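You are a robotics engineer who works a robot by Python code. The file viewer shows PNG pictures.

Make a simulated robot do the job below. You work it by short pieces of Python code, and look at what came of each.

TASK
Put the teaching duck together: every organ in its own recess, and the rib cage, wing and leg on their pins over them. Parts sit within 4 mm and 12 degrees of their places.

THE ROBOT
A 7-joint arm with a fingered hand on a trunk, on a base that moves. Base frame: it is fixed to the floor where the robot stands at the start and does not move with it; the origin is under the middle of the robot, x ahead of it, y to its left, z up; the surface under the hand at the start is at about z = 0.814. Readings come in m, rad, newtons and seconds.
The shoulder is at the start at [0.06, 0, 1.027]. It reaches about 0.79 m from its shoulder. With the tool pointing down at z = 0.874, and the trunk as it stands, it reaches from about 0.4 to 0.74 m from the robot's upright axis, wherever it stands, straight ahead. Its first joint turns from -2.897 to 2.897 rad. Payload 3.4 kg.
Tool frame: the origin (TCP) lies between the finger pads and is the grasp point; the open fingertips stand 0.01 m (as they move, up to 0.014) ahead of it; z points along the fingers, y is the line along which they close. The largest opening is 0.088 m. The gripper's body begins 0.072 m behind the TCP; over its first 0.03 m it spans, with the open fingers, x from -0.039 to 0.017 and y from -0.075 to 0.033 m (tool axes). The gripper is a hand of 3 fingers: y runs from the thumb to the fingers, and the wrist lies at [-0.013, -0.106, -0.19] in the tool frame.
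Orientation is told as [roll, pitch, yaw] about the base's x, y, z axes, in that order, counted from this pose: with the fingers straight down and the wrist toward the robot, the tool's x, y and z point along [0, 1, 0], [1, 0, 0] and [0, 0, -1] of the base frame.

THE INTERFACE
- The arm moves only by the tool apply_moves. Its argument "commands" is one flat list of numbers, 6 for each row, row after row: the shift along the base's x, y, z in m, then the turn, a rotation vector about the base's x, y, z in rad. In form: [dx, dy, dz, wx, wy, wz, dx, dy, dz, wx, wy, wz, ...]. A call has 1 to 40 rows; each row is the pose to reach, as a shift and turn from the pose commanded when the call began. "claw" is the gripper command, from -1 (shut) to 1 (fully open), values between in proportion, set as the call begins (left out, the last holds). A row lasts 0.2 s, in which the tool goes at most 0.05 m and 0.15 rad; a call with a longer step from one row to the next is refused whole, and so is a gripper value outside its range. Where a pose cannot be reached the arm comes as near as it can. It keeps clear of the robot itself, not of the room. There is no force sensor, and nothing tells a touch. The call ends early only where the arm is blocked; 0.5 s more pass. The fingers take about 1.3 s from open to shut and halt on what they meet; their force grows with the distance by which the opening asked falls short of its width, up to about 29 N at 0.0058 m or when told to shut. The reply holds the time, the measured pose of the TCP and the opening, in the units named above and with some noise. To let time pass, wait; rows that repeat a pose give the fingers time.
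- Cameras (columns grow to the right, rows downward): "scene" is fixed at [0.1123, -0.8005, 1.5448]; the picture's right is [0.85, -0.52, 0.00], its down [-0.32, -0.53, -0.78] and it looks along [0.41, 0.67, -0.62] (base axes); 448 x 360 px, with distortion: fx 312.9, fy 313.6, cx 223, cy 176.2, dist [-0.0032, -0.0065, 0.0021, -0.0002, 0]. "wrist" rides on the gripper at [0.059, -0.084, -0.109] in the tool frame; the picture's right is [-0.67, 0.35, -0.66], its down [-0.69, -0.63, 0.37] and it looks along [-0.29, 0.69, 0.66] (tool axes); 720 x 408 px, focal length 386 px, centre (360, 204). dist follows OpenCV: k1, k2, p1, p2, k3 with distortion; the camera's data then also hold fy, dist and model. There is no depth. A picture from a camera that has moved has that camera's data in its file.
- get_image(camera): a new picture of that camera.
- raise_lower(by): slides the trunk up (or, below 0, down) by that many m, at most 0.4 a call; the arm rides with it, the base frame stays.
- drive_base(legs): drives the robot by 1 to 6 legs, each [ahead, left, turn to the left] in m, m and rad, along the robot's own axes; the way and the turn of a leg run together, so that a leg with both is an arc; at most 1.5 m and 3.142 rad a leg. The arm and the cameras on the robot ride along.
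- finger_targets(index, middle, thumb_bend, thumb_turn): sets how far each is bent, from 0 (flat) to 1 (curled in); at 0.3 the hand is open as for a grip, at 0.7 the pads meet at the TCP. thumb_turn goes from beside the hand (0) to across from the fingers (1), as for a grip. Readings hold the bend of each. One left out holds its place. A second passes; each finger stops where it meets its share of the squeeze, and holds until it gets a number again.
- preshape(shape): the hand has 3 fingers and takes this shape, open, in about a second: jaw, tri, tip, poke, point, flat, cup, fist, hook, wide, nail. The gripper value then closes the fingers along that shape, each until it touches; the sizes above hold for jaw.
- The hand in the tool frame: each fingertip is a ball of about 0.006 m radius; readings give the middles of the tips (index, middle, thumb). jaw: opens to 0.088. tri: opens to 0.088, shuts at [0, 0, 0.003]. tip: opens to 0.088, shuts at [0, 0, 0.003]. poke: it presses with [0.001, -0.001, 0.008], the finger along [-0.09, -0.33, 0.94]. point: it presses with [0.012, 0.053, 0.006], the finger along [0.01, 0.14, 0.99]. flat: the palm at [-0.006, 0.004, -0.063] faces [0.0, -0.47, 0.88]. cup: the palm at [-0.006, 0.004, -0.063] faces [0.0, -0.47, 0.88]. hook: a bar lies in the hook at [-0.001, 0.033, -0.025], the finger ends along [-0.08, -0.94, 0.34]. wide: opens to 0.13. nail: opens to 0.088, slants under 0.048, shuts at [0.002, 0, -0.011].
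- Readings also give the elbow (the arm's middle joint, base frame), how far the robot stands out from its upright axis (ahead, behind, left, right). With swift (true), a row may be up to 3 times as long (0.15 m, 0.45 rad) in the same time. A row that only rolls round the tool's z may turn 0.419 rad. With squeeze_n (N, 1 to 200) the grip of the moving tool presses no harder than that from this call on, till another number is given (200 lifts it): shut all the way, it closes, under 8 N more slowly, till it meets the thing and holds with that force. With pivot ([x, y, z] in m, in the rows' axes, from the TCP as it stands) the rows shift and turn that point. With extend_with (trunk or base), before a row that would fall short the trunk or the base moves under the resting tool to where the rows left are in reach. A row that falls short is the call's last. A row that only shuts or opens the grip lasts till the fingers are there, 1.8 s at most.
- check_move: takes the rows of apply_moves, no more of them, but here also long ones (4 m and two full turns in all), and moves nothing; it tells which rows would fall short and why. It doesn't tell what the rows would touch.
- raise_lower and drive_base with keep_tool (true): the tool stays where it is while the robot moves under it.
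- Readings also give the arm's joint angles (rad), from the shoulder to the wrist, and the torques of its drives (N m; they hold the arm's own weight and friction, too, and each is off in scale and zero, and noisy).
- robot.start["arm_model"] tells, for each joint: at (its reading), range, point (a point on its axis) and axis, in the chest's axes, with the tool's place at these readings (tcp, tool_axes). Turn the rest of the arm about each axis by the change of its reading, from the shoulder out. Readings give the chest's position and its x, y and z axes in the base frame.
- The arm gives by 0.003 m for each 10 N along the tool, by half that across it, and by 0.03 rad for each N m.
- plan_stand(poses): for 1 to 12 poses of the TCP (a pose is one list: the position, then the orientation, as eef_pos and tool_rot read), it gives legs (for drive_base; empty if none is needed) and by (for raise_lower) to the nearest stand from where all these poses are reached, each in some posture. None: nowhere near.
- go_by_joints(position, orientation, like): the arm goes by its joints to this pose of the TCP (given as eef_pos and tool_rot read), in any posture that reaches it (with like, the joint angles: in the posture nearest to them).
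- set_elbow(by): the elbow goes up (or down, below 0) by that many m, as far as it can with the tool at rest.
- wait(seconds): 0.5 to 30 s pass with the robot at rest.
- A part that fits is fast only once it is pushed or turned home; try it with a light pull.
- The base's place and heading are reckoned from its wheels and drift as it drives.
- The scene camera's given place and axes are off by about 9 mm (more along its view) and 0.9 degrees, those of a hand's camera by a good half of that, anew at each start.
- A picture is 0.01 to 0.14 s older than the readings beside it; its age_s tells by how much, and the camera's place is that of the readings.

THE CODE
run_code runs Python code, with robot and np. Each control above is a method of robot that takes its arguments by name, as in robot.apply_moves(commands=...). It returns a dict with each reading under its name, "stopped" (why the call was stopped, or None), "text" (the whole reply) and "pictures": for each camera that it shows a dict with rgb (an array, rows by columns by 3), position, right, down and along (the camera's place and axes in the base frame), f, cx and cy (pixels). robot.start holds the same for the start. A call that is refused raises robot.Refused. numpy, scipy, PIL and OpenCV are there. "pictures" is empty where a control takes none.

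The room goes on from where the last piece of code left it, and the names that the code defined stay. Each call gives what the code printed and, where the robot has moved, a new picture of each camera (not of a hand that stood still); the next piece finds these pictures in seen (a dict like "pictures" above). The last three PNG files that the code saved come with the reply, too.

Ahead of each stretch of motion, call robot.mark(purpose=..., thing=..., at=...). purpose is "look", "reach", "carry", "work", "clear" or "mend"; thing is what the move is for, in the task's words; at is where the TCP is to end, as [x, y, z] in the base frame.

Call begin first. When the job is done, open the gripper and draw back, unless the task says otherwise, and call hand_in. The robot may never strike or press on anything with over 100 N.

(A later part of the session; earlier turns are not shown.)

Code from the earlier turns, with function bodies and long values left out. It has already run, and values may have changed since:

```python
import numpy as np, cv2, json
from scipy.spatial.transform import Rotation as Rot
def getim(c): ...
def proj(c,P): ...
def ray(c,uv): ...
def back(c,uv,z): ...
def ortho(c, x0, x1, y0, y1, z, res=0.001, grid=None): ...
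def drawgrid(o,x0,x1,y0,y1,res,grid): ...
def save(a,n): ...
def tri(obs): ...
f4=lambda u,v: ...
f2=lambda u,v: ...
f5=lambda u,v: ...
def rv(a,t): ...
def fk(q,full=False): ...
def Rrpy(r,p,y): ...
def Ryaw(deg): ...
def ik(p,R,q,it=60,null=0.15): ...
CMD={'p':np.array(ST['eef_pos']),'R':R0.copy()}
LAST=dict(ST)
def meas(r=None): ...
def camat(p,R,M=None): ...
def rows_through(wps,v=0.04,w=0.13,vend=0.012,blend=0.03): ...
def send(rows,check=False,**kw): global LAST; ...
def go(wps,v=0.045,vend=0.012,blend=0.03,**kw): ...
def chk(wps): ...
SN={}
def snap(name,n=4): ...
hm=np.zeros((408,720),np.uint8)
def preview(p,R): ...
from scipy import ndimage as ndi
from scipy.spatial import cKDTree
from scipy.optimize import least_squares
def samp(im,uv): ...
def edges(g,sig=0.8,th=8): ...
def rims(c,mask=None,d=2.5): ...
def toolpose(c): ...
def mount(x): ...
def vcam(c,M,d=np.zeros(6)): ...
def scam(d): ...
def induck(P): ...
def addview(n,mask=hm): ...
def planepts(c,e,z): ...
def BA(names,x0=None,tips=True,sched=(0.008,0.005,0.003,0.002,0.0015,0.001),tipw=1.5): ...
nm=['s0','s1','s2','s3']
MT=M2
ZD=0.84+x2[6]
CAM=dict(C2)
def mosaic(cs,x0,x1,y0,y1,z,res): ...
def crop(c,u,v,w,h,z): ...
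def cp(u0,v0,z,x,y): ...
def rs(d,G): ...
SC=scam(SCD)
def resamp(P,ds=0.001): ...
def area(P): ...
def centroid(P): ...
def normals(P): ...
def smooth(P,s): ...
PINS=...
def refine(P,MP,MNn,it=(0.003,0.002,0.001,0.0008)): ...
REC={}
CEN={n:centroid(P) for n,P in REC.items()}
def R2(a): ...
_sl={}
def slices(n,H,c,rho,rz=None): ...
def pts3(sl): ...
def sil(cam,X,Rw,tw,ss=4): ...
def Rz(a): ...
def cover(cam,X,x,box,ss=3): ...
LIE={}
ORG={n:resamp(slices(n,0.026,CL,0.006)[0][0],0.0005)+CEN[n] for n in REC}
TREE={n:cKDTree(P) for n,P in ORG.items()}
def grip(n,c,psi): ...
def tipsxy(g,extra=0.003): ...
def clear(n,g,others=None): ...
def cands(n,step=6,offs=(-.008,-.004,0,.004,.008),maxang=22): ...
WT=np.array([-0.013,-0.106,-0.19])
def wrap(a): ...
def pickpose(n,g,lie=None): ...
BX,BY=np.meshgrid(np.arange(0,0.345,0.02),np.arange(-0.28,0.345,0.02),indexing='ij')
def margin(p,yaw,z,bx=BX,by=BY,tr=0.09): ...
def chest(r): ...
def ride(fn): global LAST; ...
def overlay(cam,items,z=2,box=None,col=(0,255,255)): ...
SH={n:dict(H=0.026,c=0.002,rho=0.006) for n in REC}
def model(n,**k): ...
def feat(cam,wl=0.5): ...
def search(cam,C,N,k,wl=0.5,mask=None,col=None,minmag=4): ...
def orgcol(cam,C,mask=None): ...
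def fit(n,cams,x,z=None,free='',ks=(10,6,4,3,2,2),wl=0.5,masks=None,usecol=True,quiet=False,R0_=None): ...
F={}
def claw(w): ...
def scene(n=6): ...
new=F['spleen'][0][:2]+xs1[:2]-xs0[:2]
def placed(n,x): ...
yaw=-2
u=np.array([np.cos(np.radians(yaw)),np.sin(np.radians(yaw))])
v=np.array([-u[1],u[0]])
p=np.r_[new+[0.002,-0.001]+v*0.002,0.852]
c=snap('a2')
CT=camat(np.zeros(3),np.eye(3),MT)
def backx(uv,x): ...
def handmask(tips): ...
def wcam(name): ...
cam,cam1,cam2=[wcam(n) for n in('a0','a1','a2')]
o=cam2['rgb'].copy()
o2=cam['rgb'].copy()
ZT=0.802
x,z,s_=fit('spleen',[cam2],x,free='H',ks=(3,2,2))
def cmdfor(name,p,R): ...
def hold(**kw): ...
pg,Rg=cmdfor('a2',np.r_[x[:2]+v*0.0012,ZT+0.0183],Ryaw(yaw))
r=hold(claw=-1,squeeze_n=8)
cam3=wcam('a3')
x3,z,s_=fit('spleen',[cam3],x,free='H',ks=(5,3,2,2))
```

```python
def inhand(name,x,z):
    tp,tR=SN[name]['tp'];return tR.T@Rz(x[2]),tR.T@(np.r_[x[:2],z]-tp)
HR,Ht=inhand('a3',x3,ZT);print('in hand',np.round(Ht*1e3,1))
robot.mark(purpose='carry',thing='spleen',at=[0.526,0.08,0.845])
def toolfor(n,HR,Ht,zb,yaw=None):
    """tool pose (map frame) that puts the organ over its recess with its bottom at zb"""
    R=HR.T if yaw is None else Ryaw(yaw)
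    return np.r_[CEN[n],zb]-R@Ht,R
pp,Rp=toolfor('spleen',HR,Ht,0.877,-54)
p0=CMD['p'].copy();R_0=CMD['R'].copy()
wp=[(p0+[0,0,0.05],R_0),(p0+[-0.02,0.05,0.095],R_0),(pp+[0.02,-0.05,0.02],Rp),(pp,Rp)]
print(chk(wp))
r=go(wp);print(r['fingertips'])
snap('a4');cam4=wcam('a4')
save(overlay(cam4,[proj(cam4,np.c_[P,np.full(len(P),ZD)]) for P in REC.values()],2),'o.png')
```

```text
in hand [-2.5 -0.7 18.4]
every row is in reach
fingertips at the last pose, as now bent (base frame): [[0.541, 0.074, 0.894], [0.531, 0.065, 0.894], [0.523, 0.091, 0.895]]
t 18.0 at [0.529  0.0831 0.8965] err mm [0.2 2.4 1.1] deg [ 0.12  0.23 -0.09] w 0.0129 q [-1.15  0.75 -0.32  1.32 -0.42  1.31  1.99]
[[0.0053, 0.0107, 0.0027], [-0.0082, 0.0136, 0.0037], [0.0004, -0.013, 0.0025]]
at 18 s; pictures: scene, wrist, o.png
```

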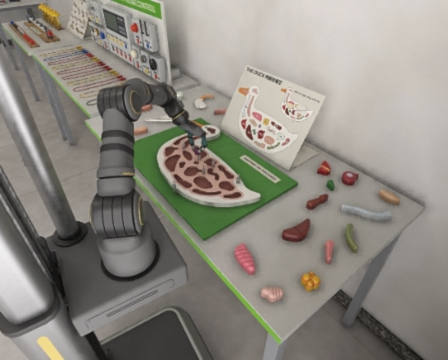

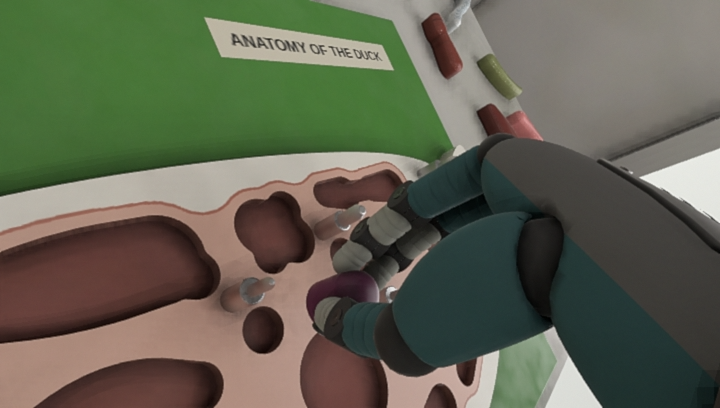

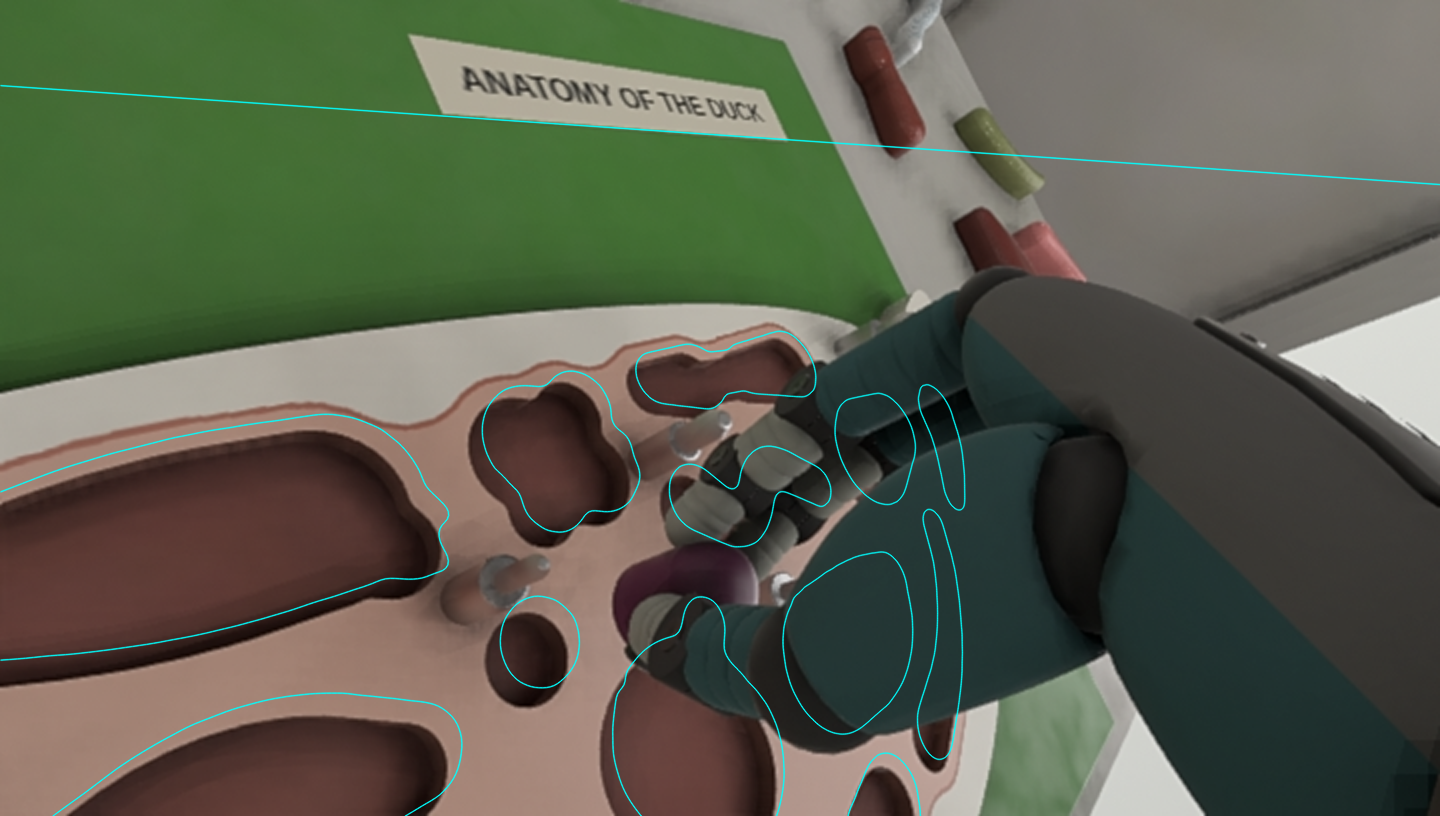

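```python
DONE={}   # name -> (x,y,theta,z) in the map frame
ZF=0.8235
DR=np.zeros(3)  # map = Rz(DR[2]) about (0.55,0.1) of odometry + DR[:2]
PV=np.array([0.55,0.1,0])
def o2m(p,R=None,D=None):
    D=DR if D is None else D;q=Rz(D[2])@(np.array(p)-PV)+PV+[D[0],D[1],0];return q if R is None else (q,Rz(D[2])@R)
def m2o(p,R=None,D=None):
    D=DR if D is None else D;q=Rz(-D[2])@(np.array(p)-PV-[D[0],D[1],0])+PV;return q if R is None else (q,Rz(-D[2])@R)
def front(cam,P,m=0.03): return ((P-cam['position'])@cam['along']>m)
def fillobj(m,cam,X,Rw,tw,grow=2):
    P=np.vstack(X)@Rw.T+tw
    if not front(cam,P).all():return
    U=proj(cam,P)
    if U[:,0].max()<0 or U[:,0].min()>720 or U[:,1].max()<0 or U[:,1].min()>408:return
    t=np.zeros_like(m)
    for x in X+[X[0]+[0,0,h] for h in np.arange(0.001,X[2][0,2],0.001)]: cv2.fillPoly(t,[np.round(proj(cam,x[::2]@Rw.T+tw)).astype(np.int32)],1)
    m|=cv2.dilate(t,np.ones((2*grow+1,2*grow+1),np.uint8))
_ci=np.c_[np.cos(np.arange(24)*np.pi/12),np.sin(np.arange(24)*np.pi/12)]
def pinmodel(k):
    r=0.004 if k.endswith('k') else 0.0026
    return [np.c_[_ci*a,np.full(24,h)] for a,h in [(.006,0),(.006,.01),(.006,.021)]+[(r,h) for h in np.arange(.022,.0375,.001)]]
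def occl(cam,held=None,skip=()):
    m=cam['mask'].copy()
    for k,p in PINS.items(): fillobj(m,cam,pinmodel(k),np.eye(3),np.r_[p,ZD],3)
    for n,x in DONE.items():
        if n not in skip: fillobj(m,cam,model(n),Rz(x[2]),np.r_[x[:2],x[3]],2)
    if held: fillobj(m,CT,model(held[0]),held[1],held[2],5)
    return m
EXTRA=[]   # further closed or open edge curves on the duck's top: (points, outward normals, sign)
def rimsearch(cam,P,N2,k,mk,sign=1):
    P3=np.c_[P,np.full(len(P),ZD)];f=front(cam,P3);P3=P3[f];N2=N2[f];C=proj(cam,P3)
    T=proj(cam,P3+np.c_[-N2[:,1],N2[:,0],0*N2[:,0]]*1e-4)-C;T/=np.linalg.norm(T,axis=1)[:,None];N=np.c_[T[:,1],-T[:,0]]
    N*=np.sign(((proj(cam,P3+np.c_[N2,0*N2[:,0]]*1e-4)-C)*N).sum(1))[:,None]
    ok=(C[:,0]>3)&(C[:,0]<716)&(C[:,1]>3)&(C[:,1]<404);ok&=samp(mk,C)<0.01
    C,N,P3=C[ok],N[ok],P3[ok];idx=np.nonzero(f)[0][ok]
    if len(C)==0:return P3,N,C,idx
    t=np.arange(-k-1.5,k+1.51,0.25);pr=samp(cam['rgb'][...,0],C[:,None]+N[:,None]*t[None,:,None]);g=sign*ndi.gaussian_filter1d(pr,2.5,axis=1,order=1)*4
    sc=g*np.exp(-0.5*(t/(k*1.2))**2);sc[:,:5]=0;sc[:,-5:]=0;i=np.clip(sc.argmax(1),1,len(t)-2);j=np.arange(len(C))
    for _ in range(3): i=np.clip(i+(g[j,i+1]>g[j,i]).astype(int)-(g[j,i-1]>g[j,i]).astype(int),1,len(t)-2)
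    a,b,c=g[j,i-1],g[j,i],g[j,i+1];E=C+N*(t[i]+0.25*np.clip(0.5*(a-c)/np.minimum(a-2*b+c,-1e-6),-1,1))[:,None]
    ok=(b>12)&(samp(mk,E)<0.01);return P3[ok],N[ok],E[ok],idx[ok]
def locate(name,held=None,ks=(8,5,3,2,2),init=None,show=True):
    """true tool pose in the map frame from the rims"""
    cam=wcam(name);p0,R_=o2m(*SN[name]['tp']);d=np.zeros(6) if init is None else np.array(init,float)
    def mk(d):
        c=camat(p0+d[:3],Rot.from_rotvec(d[3:]).as_matrix()@R_,MT);c['rgb']=cam['rgb'];c['mask']=cam['mask'];return c
    cur=[(P,normals(P),1) for n,P in REC.items() if n not in DONE]+EXTRA
    for it,k in enumerate(ks):
        c=mk(d)
        if it in(0,len(ks)-3):m=occl(c,held)
        S=[rimsearch(c,P,N,k,m,sg) for P,N,sg in cur];P3,N,E=[np.concatenate([s[i] for s in S]) for i in range(3)]
        def res(d): return np.r_[((proj(mk(d),P3)-E)*N).sum(1),d/np.array([.01,.01,.001,.003,.003,.02])*max(1,k/2)*1.5]
        so=least_squares(res,d,loss='cauchy',f_scale=max(0.5,k/4),x_scale=0.001);d=so.x
    r=so.fun[:-6];c=mk(d);c['tool']=(p0+d[:3],Rot.from_rotvec(d[3:]).as_matrix()@R_);c['name']=name;c['occ']=m;c['E']=E;SN[name]['loc']=c['tool']
    print('locate d mm',np.round(d[:3]*1e3,1),'deg',np.round(np.degrees(d[3:]),2),'mad %.2f inl %.2f n %d'%(np.median(np.abs(r)),np.mean(np.abs(r)<1),len(r)))
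    return c
def setdrift(c):
    global DR
    p,R=SN[c['name']]['cmd'];q,Q=c['tool'];a=Rot.from_matrix(Q@R.T).as_rotvec()[2];t=q-(Rz(a)@(p-PV)+PV);DR=np.array([t[0],t[1],a]);print('drift',np.round(DR[:2]*1e3,1),round(np.degrees(a),2),'dz',round(t[2]*1e3,1))
def rimlines(cam,names=None):
    out=[]
    for n in names or REC:
        P=np.c_[REC[n],np.full(len(REC[n]),ZD)]
        if front(cam,P).all():out.append(proj(cam,P))
    return out
def refit(n,name,HR,Ht,ks=(4,3,2,2),wl=0.5,usecol=False,sd=(.002,.002,.0004,.02,.04,.04)):
    """6-dof pose of the held part in the tool frame, near the pose at the grasp"""
    cam=dict(CT);cam['rgb']=SN[name]['rgb'];mk=handmask(SN[name]['read']['fingertips']);X=model(n);d=np.zeros(6)
    def pose(d):
        Q=Rot.from_rotvec(d[3:]).as_matrix();g=np.array([0,0,0.003]);return Q@HR,Q@(Ht-g)+g+d[:3]
    for k in ks:
        R,t=pose(d);C,N,XS=sil(cam,X,R,t);E,ok,b=search(cam,C,N,k,wl,mk,orgcol(cam,C,mk) if usecol else None);E=E-(C-proj(cam,XS@R.T+t))
        def res(d):
            R,t=pose(d);return np.r_[((proj(cam,XS[ok]@R.T+t)-E[ok])*N[ok]).sum(1),d/np.array(sd)]
        so=least_squares(res,d,loss='cauchy',f_scale=max(0.7,k/4),x_scale=0.001);d=so.x
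    r=so.fun[:-6];R,t=pose(d);print('in hand change mm',np.round(d[:3]*1e3,1),'deg',np.round(np.degrees(d[3:]),1),'bottom moved',np.round((t-Ht)*1e3,1),'mad %.2f inl %.2f n %d'%(np.median(np.abs(r)),np.mean(np.abs(r)<1),len(r)))
    return R,t
SH['spleen']['H']=0.0279
L=locate('a4',('spleen',HR,Ht),ks=(16,12,8,5,3,2,2));setdrift(L)
HR2,Ht2=refit('spleen','a4',HR,Ht)
save(overlay(L,rimlines(L)+[(sil(CT,model('spleen'),HR2,Ht2)[0],(255,255,0))],3,(0,160,440,408)),'o.png')
```

```text
locate d mm [ 3.  -4.1  1.1] deg [ 0.04  0.07 -0.11] mad 0.22 inl 0.99 n 643
drift [ 3.2 -3.4] -0.2 dz 1.9
in hand change mm [-1.   0.2 -0.2] deg [ 1.3  1.9 -0.4] bottom moved [-0.5 -0.2 -0.1] mad 0.07 inl 1.00 n 76
at 18 s; pictures: o.png
```

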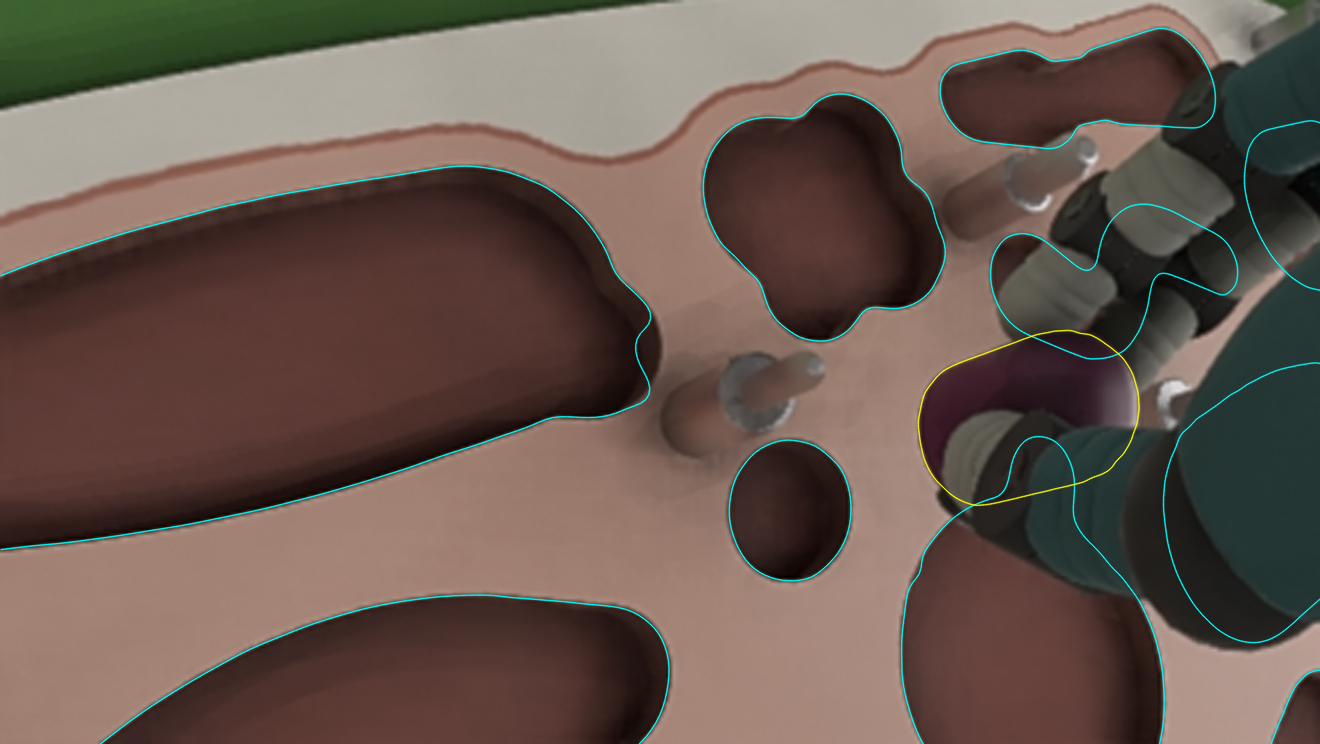

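```python
HR,Ht=HR2,Ht2
def cmdmap(c,p,R):
    """command that brings the tool to map pose (p,R), from the located picture c"""
    cp_,cR=SN[c['name']]['cmd'];q,Q=c['tool']
    return cp_+Rz(-DR[2])@(np.array(p)-q),Rz(-DR[2])@(R@Q.T)@Rz(DR[2])@cR
def report(n,c,HR,Ht):
    q,Q=c['tool'];t=q+Q@Ht;rv_=np.degrees(Rot.from_matrix(Q@HR).as_rotvec())
    print(n,'off mm',np.round((t[:2]-CEN[n])*1e3,2),'bottom over top mm %.1f'%((t[2]-ZD)*1e3),'rot deg',np.round(rv_,1));return t,rv_
def upright(HR,R):
    a=R@HR@[0,0,1];ax=np.cross(a,[0,0,1]);return Rot.from_rotvec(ax).as_matrix()@R
Rp=upright(HR,L['tool'][1]);pp=np.r_[CEN['spleen'],ZD+0.005]-Rp@Ht
r=go([cmdmap(L,pp,Rp)],v=0.02)
snap('a5');HR2,Ht2=refit('spleen','a5',HR,Ht);L=locate('a5',('spleen',HR2,Ht2));setdrift(L);report('spleen',L,HR2,Ht2)
save(overlay(L,rimlines(L)+[(sil(CT,model('spleen'),HR2,Ht2)[0],(255,255,0))],4,(130,160,440,408)),'o.png')
```

```text
t 19.8 at [0.5278 0.0846 0.8549] err mm [ 1.3 -0.3  0.8] deg [ 0.03  0.14 -0.12] w 0.0129 q [-1.15  0.86 -0.31  1.28 -0.41  1.29  2.02]
in hand change mm [ 0.2  0.  -0.1] deg [7.7 1.9 0.1] bottom moved [ 0.7 -2.  -0.2] mad 0.19 inl 0.95 n 44
locate d mm [-0.6 -0.7  0.4] deg [0.02 0.04 0.07] mad 0.22 inl 0.99 n 629
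drift [ 3.3 -4.3] -0.27 dz 1.7
spleen off mm [-0.43  1.22] bottom over top mm 4.9 rot deg [  4.3   7.2 -76.7]
at 20 s; pictures: scene, wrist, o.png
```

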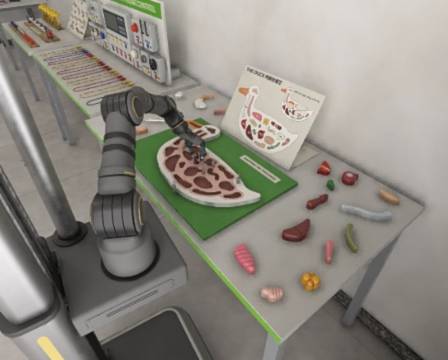

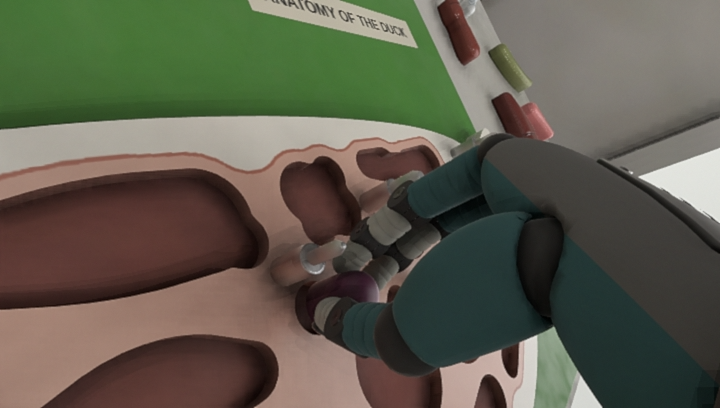

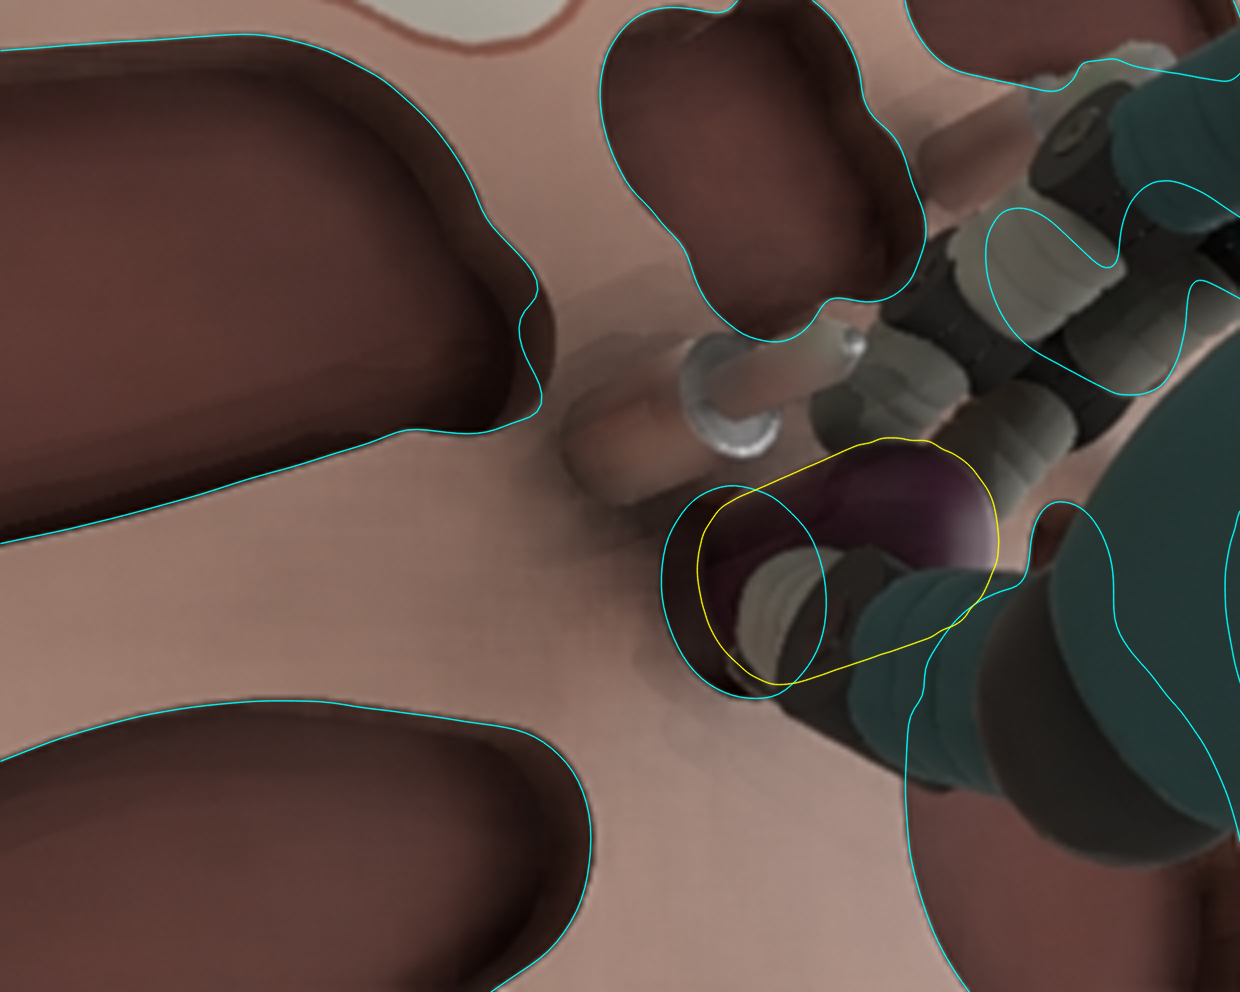

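```python
print(LAST['fingertips']);report('spleen',L,HR,Ht)
Rp=upright(HR,L['tool'][1]);pin=np.r_[CEN['spleen'],ZD-0.0062]-Rp@Ht
a=cmdmap(L,pin+[0,0,0.009],Rp);b=cmdmap(L,pin,Rp)
r=send([a,((a[0]+b[0])/2,b[1]),b]);print(r['fingertips'])
snap('a6');L=locate('a6',('spleen',HR,Ht));report('spleen',L,HR,Ht)
save(np.hstack([crop(SN['a5'],270,230,130,130,5),overlay(L,rimlines(L)+[(sil(CT,model('spleen'),HR,Ht)[0],(255,255,0))],5,(270,230,400,360))]),'o.png')
```

```text
[[0.0053, 0.0107, 0.0027], [-0.0082, 0.0136, 0.0037], [0.0004, -0.013, 0.0025]]
spleen off mm [ 0.18 -0.85] bottom over top mm 4.7 rot deg [  0.   -0.2 -76.4]
t 21.0 at [0.5277 0.0859 0.8454] err mm [1.3 0.2 2.2] deg [ 0.04 -0.    0.06] w 0.0121 q [-1.15  0.88 -0.31  1.28 -0.41  1.27  2.03]
[[0.0053, 0.0107, 0.0027], [-0.0101, 0.0132, 0.0034], [0.0004, -0.013, 0.0025]]
locate d mm [-0.9 -0.5  0.9] deg [-0.    0.07 -0.  ] mad 0.24 inl 0.98 n 604
spleen off mm [-0.12 -0.19] bottom over top mm -5.6 rot deg [  0.   -0.2 -76.4]
at 21 s; pictures: scene, wrist, o.png
```

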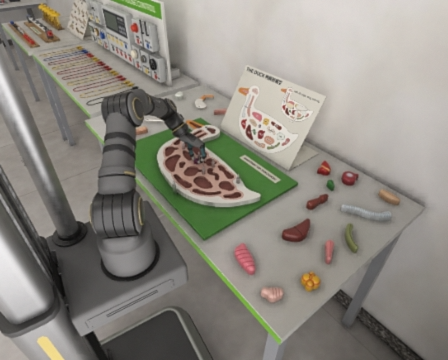

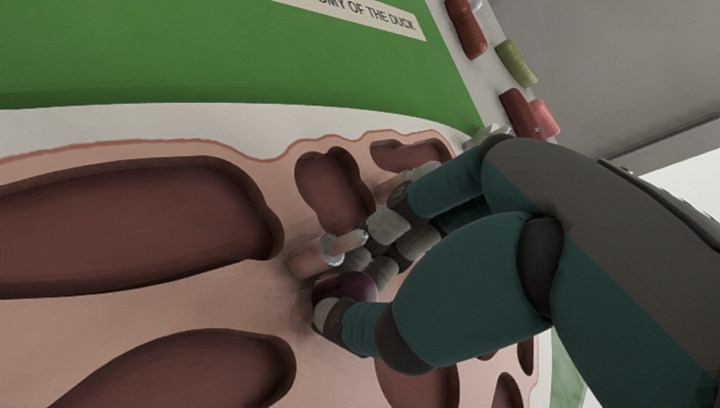

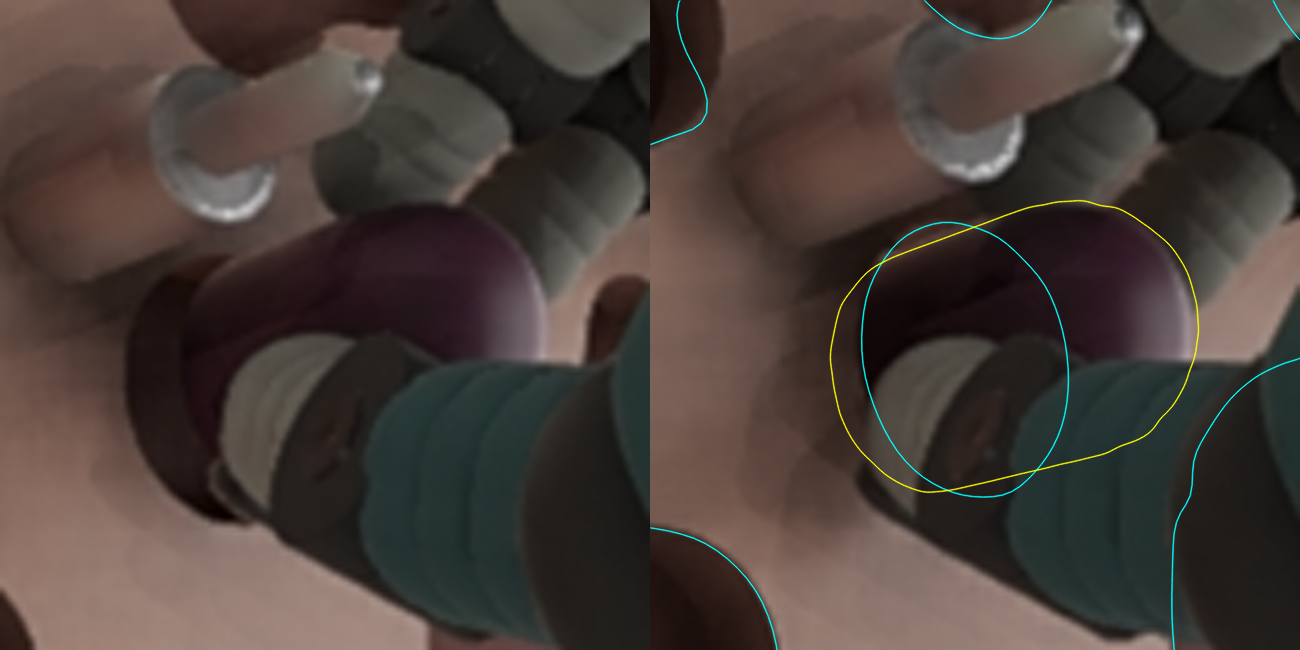

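```python
robot.mark(purpose='clear',thing='spleen',at=list(CMD['p']+[0,0,0.06]))
r=hold(claw=claw(0.027));print(r['fingertips'])
r=go([(CMD['p']+[0,0,0.06],CMD['R'])],v=0.03)
snap('a7');DONE['spleen']=np.r_[CEN['spleen'],0,ZF];L=locate('a7')
x,z,s_=fit('spleen',[L],DONE['spleen'][:3],z=ZF,ks=(3,2,2),usecol=False)
save(overlay(L,[sil(L,model('spleen'),np.eye(3),np.r_[CEN['spleen'],ZF])[0]],6,(190,260,340,390)),'o.png')
```

```text
t 22.2 at [0.5288 0.0852 0.8452] err mm [ 2.4 -0.5  2. ] deg [-0.04  0.01 -0.17] w 0.0261 q [-1.15  0.88 -0.31  1.28 -0.41  1.27  2.03]
[[0.0051, 0.0187, 0.0031], [-0.0103, 0.0191, 0.0031], [0.0, -0.0192, 0.0027]]
t 23.6 at [0.5282 0.0868 0.9052] err mm [1.8 1.1 2. ] deg [-0.04  0.01 -0.17] w 0.0265 q [-1.15  0.78 -0.32  1.25 -0.42  1.38  1.96]
locate d mm [-0.5 -0.5  1. ] deg [0.05 0.09 0.13] mad 0.19 inl 0.98 n 642
spleen xy [0.5256 0.0768] th -2.3 z 0.8235 {'H': 27.9, 'c': 1.1, 'rho': 11.0} mad 0.46 inl 0.80 n 169
at 24 s; pictures: scene, wrist, o.png
```

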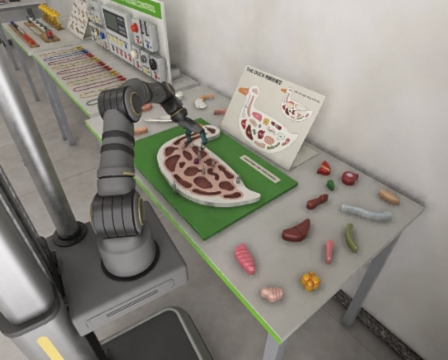

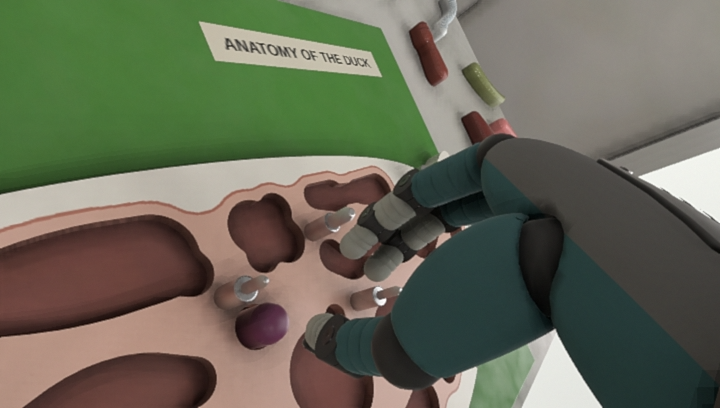

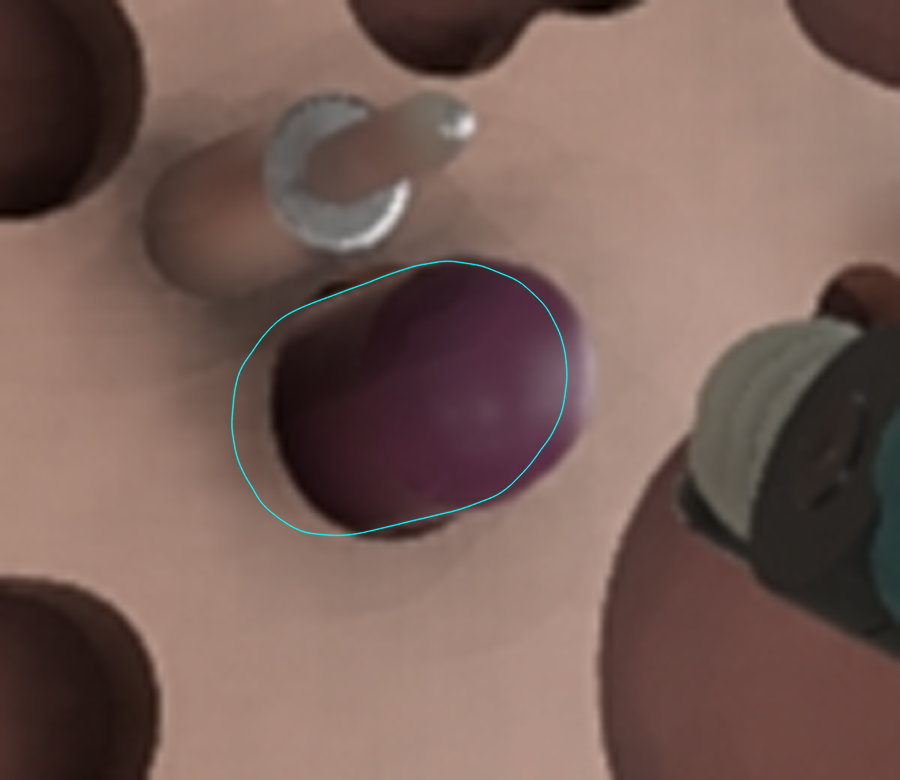

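```python
L5=locate('a5',('spleen',HR,Ht))
o=dict(L5);o['rgb']=np.clip(L5['rgb'].astype(float)*2.2,0,255).astype(np.uint8)
its=[]
for d,cl in ((0.006,(0,255,0)),(0.008,(255,255,0)),(0.010,(0,128,255))):
    for n in('lung','ovary','stomach'):
        C=proj(L5,np.c_[REC[n],np.full(len(REC[n]),ZD-d)])
        its+=[(C[i:i+1].repeat(2,0)+[[0,0],[.2,0]],cl) for i in range(0,len(C),3)]
save(overlay(o,its,6,(170,150,380,290)),'o.png')
# floor edge by gradient along depth
for n,Lc in (('lung',L5),('ovary',L5),('stomach',L5),('tongue',CAM['s1']),('brain',CAM['s1']),('kidney',CAM['s3'])):
    P=REC[n];N=normals(P);vd=P-Lc['position'][:2];vd/=np.linalg.norm(vd,axis=1)[:,None];k=(N*vd).sum(1)>0.8
    ds=np.arange(-0.002,0.014,0.001);print(n,[int(np.median(samp(Lc['rgb'][...,0],proj(Lc,np.c_[P[k],np.full(k.sum(),ZD-d)])))) for d in ds])
```

```text
locate d mm [-0.8  0.3  0.5] deg [0.01 0.02 0.14] mad 0.23 inl 0.99 n 614
lung [137, 135, 73, 53, 52, 48, 45, 43, 41, 38, 34, 35, 38, 41, 45, 49]
ovary [129, 131, 93, 47, 44, 41, 37, 34, 32, 30, 30, 33, 36, 42, 47, 51]
stomach [159, 152, 79, 50, 47, 40, 37, 34, 32, 30, 30, 29, 30, 32, 34, 36]
tongue [186, 169, 134, 100, 85, 81, 79, 77, 75, 70, 64, 60, 63, 67, 70, 72]
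brain [200, 181, 137, 99, 83, 84, 85, 84, 82, 77, 71, 70, 72, 76, 80, 83]
kidney [189, 175, 134, 99, 84, 83, 83, 83, 81, 77, 71, 68, 68, 70, 72, 75]
at 24 s; pictures: o.png
```

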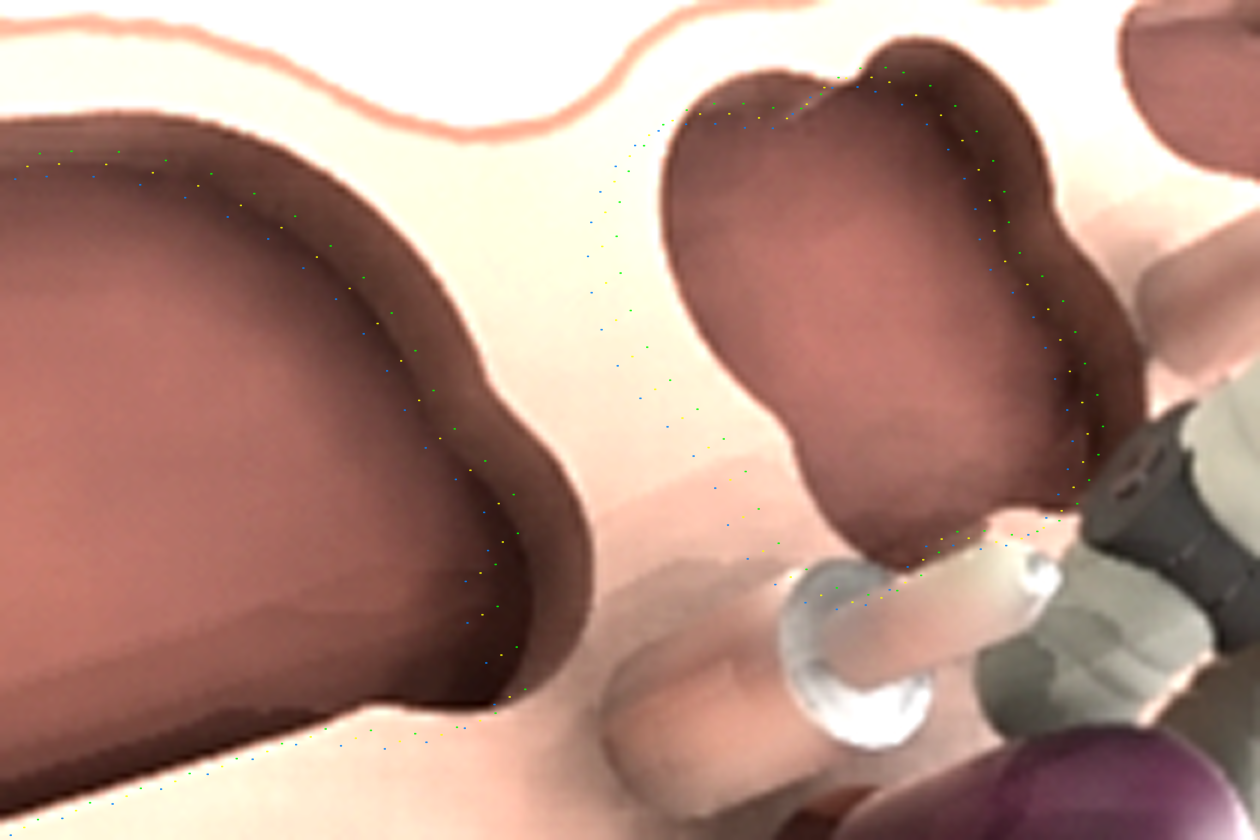

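```python
ZF=ZD-0.0078;DONE['spleen'][3]=ZF
VIEWS={}
def addmap(c):
    m=c['occ'] if 'occ' in c else occl(dict(c,mask=hm))
    im=c['rgb'].astype(np.float32);p,n,mg=edges(im[...,0],th=10);i=samp(im,p-2.5*n);o=samp(im,p+2.5*n)
    k=(i[:,0]<0.72*o[:,0])&(i[:,0]>1.25*i[:,1])&(o[:,0]>90)&(o[:,0]>o[:,1])&(samp(m,p)<0.01)&(p[:,0]>3)&(p[:,0]<716)&(p[:,1]>3)&(p[:,1]<404)
    p,n=p[k],n[k];P,N=planepts(c,(p,n),ZD);d=np.c_[P,np.full(len(P),ZD)]-c['position'];k=(np.linalg.norm(d,axis=1)<0.45)&(-d[:,2]/np.linalg.norm(d,axis=1)>0.55)
    VIEWS[c.get('name',str(len(VIEWS)))]=(P[k],N[k])
def remap(names,it=(0.003,0.002,0.001,0.0006)):
    MP=np.vstack([a for a,b in VIEWS.values()]);MNn=np.vstack([b for a,b in VIEWS.values()])
    for n in names:
        REC[n]=refine(REC[n],MP,MNn,it)
        ORG[n]=resamp(slices(n,0.026,0.0012,0.006)[0][0],0.0005)+CEN[n];TREE[n]=cKDTree(ORG[n])
_d=dict(DONE);DONE.clear()
for n in nm: addmap(dict(CAM[n],name=n))
addmap(locate('a4',('spleen',HR,Ht)));addmap(L5);DONE.update(_d);addmap(L)
_sl.clear();remap(list(REC))
def chain(g,extra=0.003,zt=None):
    """finger spheres (x,y,z,r) with the organ seated"""
    u=np.array([np.cos(g['psi']),np.sin(g['psi'])]);v=np.array([-u[1],u[0]]);zt=zt or ZF+0.017;out=[]
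    f=max(g['t'][0],g['t'][1])+extra;th=g['t'][2]-extra;s=(0.05-f)/0.028
    for xo,dx in ((0.005,0.003),(-0.009,-0.003)):
        K=np.array([[xo,f,0,.006],[xo+dx*.3,f-0.002+0.010*s,.011,.0075],[xo+dx,f-0.006+0.021*s,.030,.009],[xo+dx*1.5,0.03,.07,.011]])
        out+=[K[i]+(K[i+1]-K[i])*a for i in range(3) for a in np.linspace(0,1,6)]
    s=(0.05+th)/0.028
    K=np.array([[0,th,0,.006],[0,th-0.005*s,.011,.0085],[0,-0.033+(th+0.023)*0.3,.044,.011]]);out+=[K[i]+(K[i+1]-K[i])*a for i in range(2) for a in np.linspace(0,1,8)]
    o=np.array(out);return np.c_[g['c']+o[:,:1]*v+o[:,1:2]*u,zt+o[:,2],o[:,3]]
def orgdist(S,P,tree,zb):
    d,i=tree.query(S[:,:2]);d=d*np.sign(((S[:,:2]-P[i])*normals(P)[i]).sum(1));a=d+0.008;b=S[:,2]-(zb+0.0195)
    return (np.hypot(np.maximum(a,0),np.maximum(b,0))-0.008-S[:,3]).min()
def clear(n,g,others=None):
    S=chain(g);d={m:orgdist(S,ORG[m],TREE[m],ZF) for m in (others if others is not None else ORG) if m!=n and np.linalg.norm(CEN[m]-CEN[n])<0.15}
    d['none']=0.05;dp=1
    for p in PINS.values():
        h=np.linalg.norm(S[:,:2]-np.array(p),axis=1)
        dp=min(dp,(np.hypot(np.maximum(h-0.006,0),np.maximum(S[:,2]-0.854,0))-S[:,3]).min(),(np.hypot(np.maximum(h-0.004,0),np.maximum(S[:,2]-0.870,0))-S[:,3]).min())
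    return d,dp
def options(n,base,tr,lie=None,k=5,maxang=24,step=4):
    lie=LIE[n] if lie is None else lie;out=[]
    for g in cands(n,step=step,maxang=maxang):
        d={m:v for m,v in g['d'].items() if m in DONE or m=='none'};m=min(d,key=d.get);g['m'],g['dm']=m,d[m]
        p,yw=pickpose(n,g,lie);g['yk']=wrap(yw);g['mp']=float(margin(p,yw,0.82,*base,tr));g['mq']=float(margin(g['c'],g['a'],0.845,*base,tr))
        g['score']=g['q']/10+abs(g['off'])/0.006+max(0,0.004-g['dp'])/0.001+max(0,0.003-g['dm'])/0.002+abs(g['t'][0]-g['t'][1])/0.005+g['w']/0.04+max(0,0.01-min(g['mp'],g['mq']))/0.01;out.append(g)
    out.sort(key=lambda g:g['score']);u=[]
    for g in out:
        if all(abs(wrap(g['a']-h['a']))>25 for h in u):u.append(g)
    for i,g in enumerate(u[:k]):print(n,i,'pick %d place %d o%.0f w%.0f q%.0f pin%.0f %s%.0f reach %.0f/%.0f s%.1f'%(g['yk'],wrap(g['a']),g['off']*1e3,g['w']*1e3,g['q'],g['dp']*1e3,g['m'][:5],g['dm']*1e3,g['mp']*1e3,g['mq']*1e3,g['score']))
    return u
def margin(p,yaw,z,bx=BX,by=BY,tr=0.09):
    W=np.r_[p,z]+Ryaw(yaw)@WT;dx=W[0]-bx-0.06;dy=W[1]-by;d=np.sqrt(dx**2+dy**2+(W[2]-1.027-tr)**2);h=np.hypot(dx,dy)
    dh=np.sqrt(dx**2+dy**2+(W[2]+0.06-1.027-tr)**2)
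    rel=np.abs(wrap(yaw-np.degrees(np.arctan2(dy,dx))))
    lx=p[0]-bx;ly=p[1]-by;plat=np.hypot(np.maximum(lx-0.18,0),np.maximum(np.abs(ly-0.02)-0.14,0))
    return np.minimum.reduce([0.568-d-np.maximum(rel-120,0)*0.0005,np.minimum(d,dh)-0.236,(185-rel)*0.003,plat-0.09])
OP={n:options(n,(0.107,-0.24),0,k=3) for n in 'ovary lung caeca liver kidney brain'.split()}
save(np.hstack([crop(SC,292,264,36,36,16),cv2.resize(ortho(L,0.545,0.602,0.027,0.084,ZD,0.0001),(576,576)),crop(SN['s2'],355,0,36,36,16)]),'o.png')
```

```text
locate d mm [-0.2  0.1  1.1] deg [0.04 0.07 0.15] mad 0.22 inl 0.99 n 643
ovary 0 pick -101 place 8 o0 w37 q17 pin22 splee15 reach 141/162 s2.7
ovary 1 pick -61 place 48 o4 w44 q18 pin8 splee33 reach 138/165 s3.6
ovary 2 pick -133 place -24 o-4 w44 q20 pin9 splee3 reach 87/125 s4.2
lung 0 pick 175 place 4 o0 w37 q6 pin32 splee41 reach 54/102 s1.6
lung 1 pick -157 place 32 o4 w41 q23 pin21 splee31 reach 67/120 s4.9
lung 2 pick 147 place -24 o-4 w43 q23 pin30 none50 reach 40/63 s5.3
caeca 0 pick -40 place 48 o0 w14 q7 pin58 none50 reach 44/14 s1.2
caeca 1 pick 136 place -136 o0 w14 q5 pin66 none50 reach -182/51 s20.4
caeca 2 pick 164 place -108 o4 w14 q23 pin65 none50 reach -191/99 s24.3
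liver 0 pick 88 place -40 o0 w44 q3 pin54 splee44 reach 32/96 s1.4
liver 1 pick -80 place 152 o0 w44 q8 pin58 splee45 reach 126/65 s1.9
liver 2 pick -108 place 124 o-4 w46 q13 pin63 splee47 reach 81/109 s3.3
kidney 0 pick -75 place 16 o-4 w18 q23 pin48 none50 reach -2/129 s4.8
kidney 1 pick 77 place 168 o4 w19 q15 pin26 none50 reach -53/-12 s9.0
kidney 2 pick -103 place -12 o-8 w20 q24 pin40 none50 reach -50/148 s11.3
brain 0 pick -98 place 28 o0 w28 q11 pin135 none50 reach 78/-53 s8.1
brain 1 pick -126 place 0 o0 w28 q14 pin138 none50 reach 115/-75 s10.7
brain 2 pick -66 place 60 o-4 w42 q22 pin139 none50 reach 31/-56 s12.0
at 24 s; pictures: o.png
```

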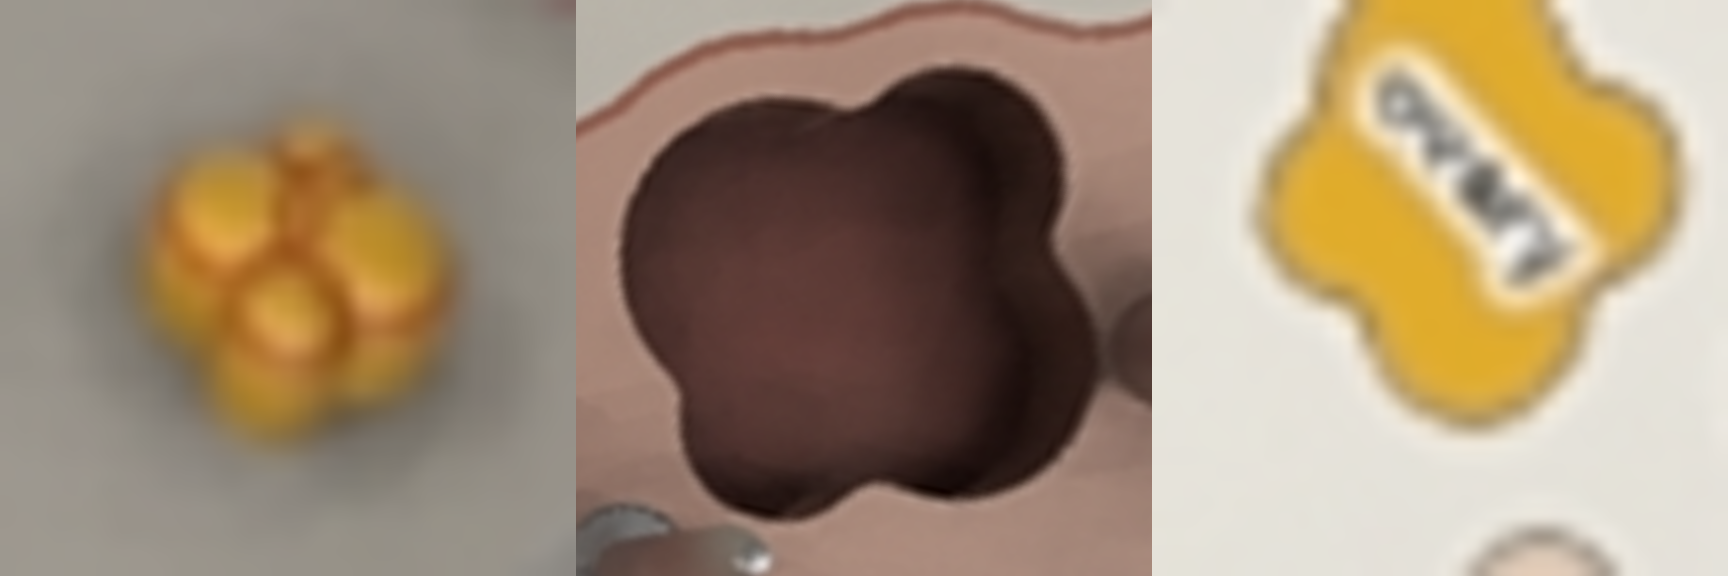

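```python
def topview(cam,n,x,z,half=0.04,res=0.0002,ths=None):
    o=ortho(cam,x[0]-half,x[0]+half,x[1]-half,x[1]+half,z,res)
    for th,cl in zip(ths if ths is not None else [x[2]],[(0,255,255),(255,0,255),(0,0,255)]):
        P=placed(n,np.r_[x[:2],th]);cv2.polylines(o,[np.round(np.c_[(x[1]+half-P[:,1])/res,(x[0]+half-P[:,0])/res]*16).astype(np.int32)],True,cl,1,cv2.LINE_AA,4)
    return o
s=scene(10)
save(np.hstack([topview(s,'ovary',LIE['ovary'],0.823,ths=[np.radians(a)]) for a in(-109,71,-19)]),'o.png')
```

```text
at 24 s; pictures: o.png
```

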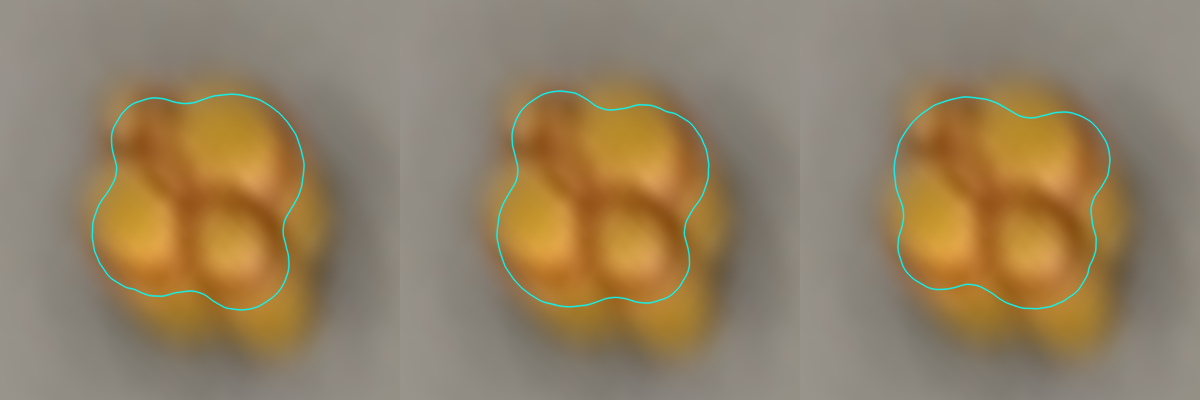

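```python
SOFF=np.array([0.004,0.007,0])
YAW=[-54.0]
def yawof(R): 
    a=np.degrees(np.arctan2(R[1,1],R[0,1]));return YAW[0]+wrap(a-YAW[0])
def travel(pts,R1,yaw1,hold0=1,hold1=1,check=True,**kw):
    """through the points; the turn to R1 (unwrapped heading yaw1) is spread over the middle legs"""
    y0=yawof(CMD['R']);T0=CMD['R']@Ryaw(y0).T;y1=yaw1+wrap(np.degrees(np.arctan2(R1[1,1],R1[0,1]))-yaw1)
    t0=Rot.from_matrix(Ryaw(y0).T@CMD['R']).as_rotvec();t1=Rot.from_matrix(Ryaw(y1).T@R1).as_rotvec()
    P=np.array([CMD['p']]+[np.array(p,float) for p in pts]);l=np.linalg.norm(np.diff(P,axis=0),axis=1);w=l.copy();w[:hold0]=0
    if hold1:w[-hold1:]=0
    f=np.r_[0,np.cumsum(w)/max(w.sum(),1e-9)];wps=[]
    for i in range(len(l)):
        m=max(1,int(np.ceil(abs(y1-y0)*(f[i+1]-f[i])/60)))
        for k in range(1,m+1):
            a=f[i]+(f[i+1]-f[i])*k/m;wps.append((P[i]+(P[i+1]-P[i])*k/m,Ryaw(y0+(y1-y0)*a)@Rot.from_rotvec(t0+(t1-t0)*a).as_matrix()))
    rows=rows_through(wps,v=0.045,blend=0.04)
    if check:
        st=int(np.ceil(len(rows)/38));t=chk(rows[::-1][::st][::-1])
        if not t.startswith('every row'):print('CHECK:',t);raise RuntimeError('not in reach')
    r=send(rows,**kw);YAW[0]=y1;return r
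CUR={}
def graspose(n,g,x,hz=0.0152):
    p,yw=pickpose(n,g,x);return np.r_[p,ZT+hz+0.003],yw
def bearing_yaw(p,yw):
    sh=np.array(LAST['chest position'])[:2]+Rz(chest(LAST)[1])[:2,0]*0.06;W=(np.r_[p[:2],0]+Ryaw(yw)@WT)[:2]-sh;b=np.degrees(np.arctan2(W[1],W[0]));return b+wrap(yw-b)
def approach(n,g,name,lie=None,extra=0.016,via=None,yaw=None,zh=0.856):
    lie=(LIE[n]+SOFF) if lie is None else lie
    x=np.r_[m2o(np.r_[lie[:2],0])[:2],lie[2]-DR[2]];p,yw=graspose(n,g,x);yw=bearing_yaw(p,yw) if yaw is None else yaw+wrap(yw-yaw)
    CUR.clear();CUR.update(n=n,g=g,x=x,label=name);robot.mark(purpose='reach',thing=name,at=[float(a) for a in p])
    ph=np.r_[p[:2],zh];d=ph-CMD['p'];d[2]=0;d/=np.linalg.norm(d);zt=max(0.905,CMD['p'][2])
    pts=(via or [np.r_[(ph-d*0.06)[:2],min(zt,0.905)]])+[ph+[0,0,0.012]-d*0.004,ph]
    travel(pts,Ryaw(yw),yw,hold0=0,hold1=1,claw=claw(g['w']+extra))
    return look(n+'_h')
def showfit(cam,n,x,z,s=None,zoom=4,pad=25,extra=[]):
    C=sil(cam,model(n,**(s or {})),Rz(x[2]),np.r_[x[:2],z])[0];lo=np.maximum(C.min(0)-pad,0);hi=np.minimum(C.max(0)+pad,[720,408]);zoom=min(zoom,900/max(hi-lo))
    return overlay(cam,[C]+extra,zoom,(*lo,*hi))
def look(name,ks=(14,10,6,4,3,2),**kw):
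    n=CUR['n'];snap(name);cam=wcam(name);x,z,s=fit(n,[cam],CUR['x'],ks=ks,quiet=True,**kw);x,z,s=fit(n,[cam],x,free='H',ks=(3,2,2),**kw)
    print('  moved from expected',np.round((x-CUR['x'])[:2]*1e3,1),round(np.degrees(x[2]-CUR['x'][2]),1));CUR.update(x=x,s=s,hov=name);save(showfit(cam,n,x,ZT,s),'o.png');return cam
g=OP['ovary'][0]
cam=approach('ovary',g,'ovary')
for a in (90,180,270): fit('ovary',[cam],CUR['x']+[0,0,np.radians(a)],free='H',ks=(8,6,4,3,2,2))
```

```text
t 27.5 at [ 0.5565 -0.5056  0.8577] err mm [2.9 0.4 1.7] deg [-0.01 -0.06  0.24] w 0.052 q [-0.15  0.7  -0.7   1.72 -0.31  0.74  1.59]
ovary xy [ 0.5525 -0.5077] th -108.0 z 0.8020 {'H': 25.2, 'c': 1.2, 'rho': 9.0} mad 0.23 inl 0.96 n 305
  moved from expected [-0.1 -2.7] 0.7
ovary xy [ 0.553  -0.5059] th -10.6 z 0.8020 {'H': 27.4, 'c': 1.2, 'rho': 9.0} mad 0.65 inl 0.61 n 235
ovary xy [ 0.5514 -0.5071] th 70.1 z 0.8020 {'H': 24.6, 'c': 1.2, 'rho': 9.0} mad 0.50 inl 0.70 n 259
ovary xy [ 0.5523 -0.508 ] th 166.1 z 0.8020 {'H': 26.6, 'c': 1.2, 'rho': 9.0} mad 0.63 inl 0.61 n 227
at 28 s; pictures: scene, wrist, o.png
```

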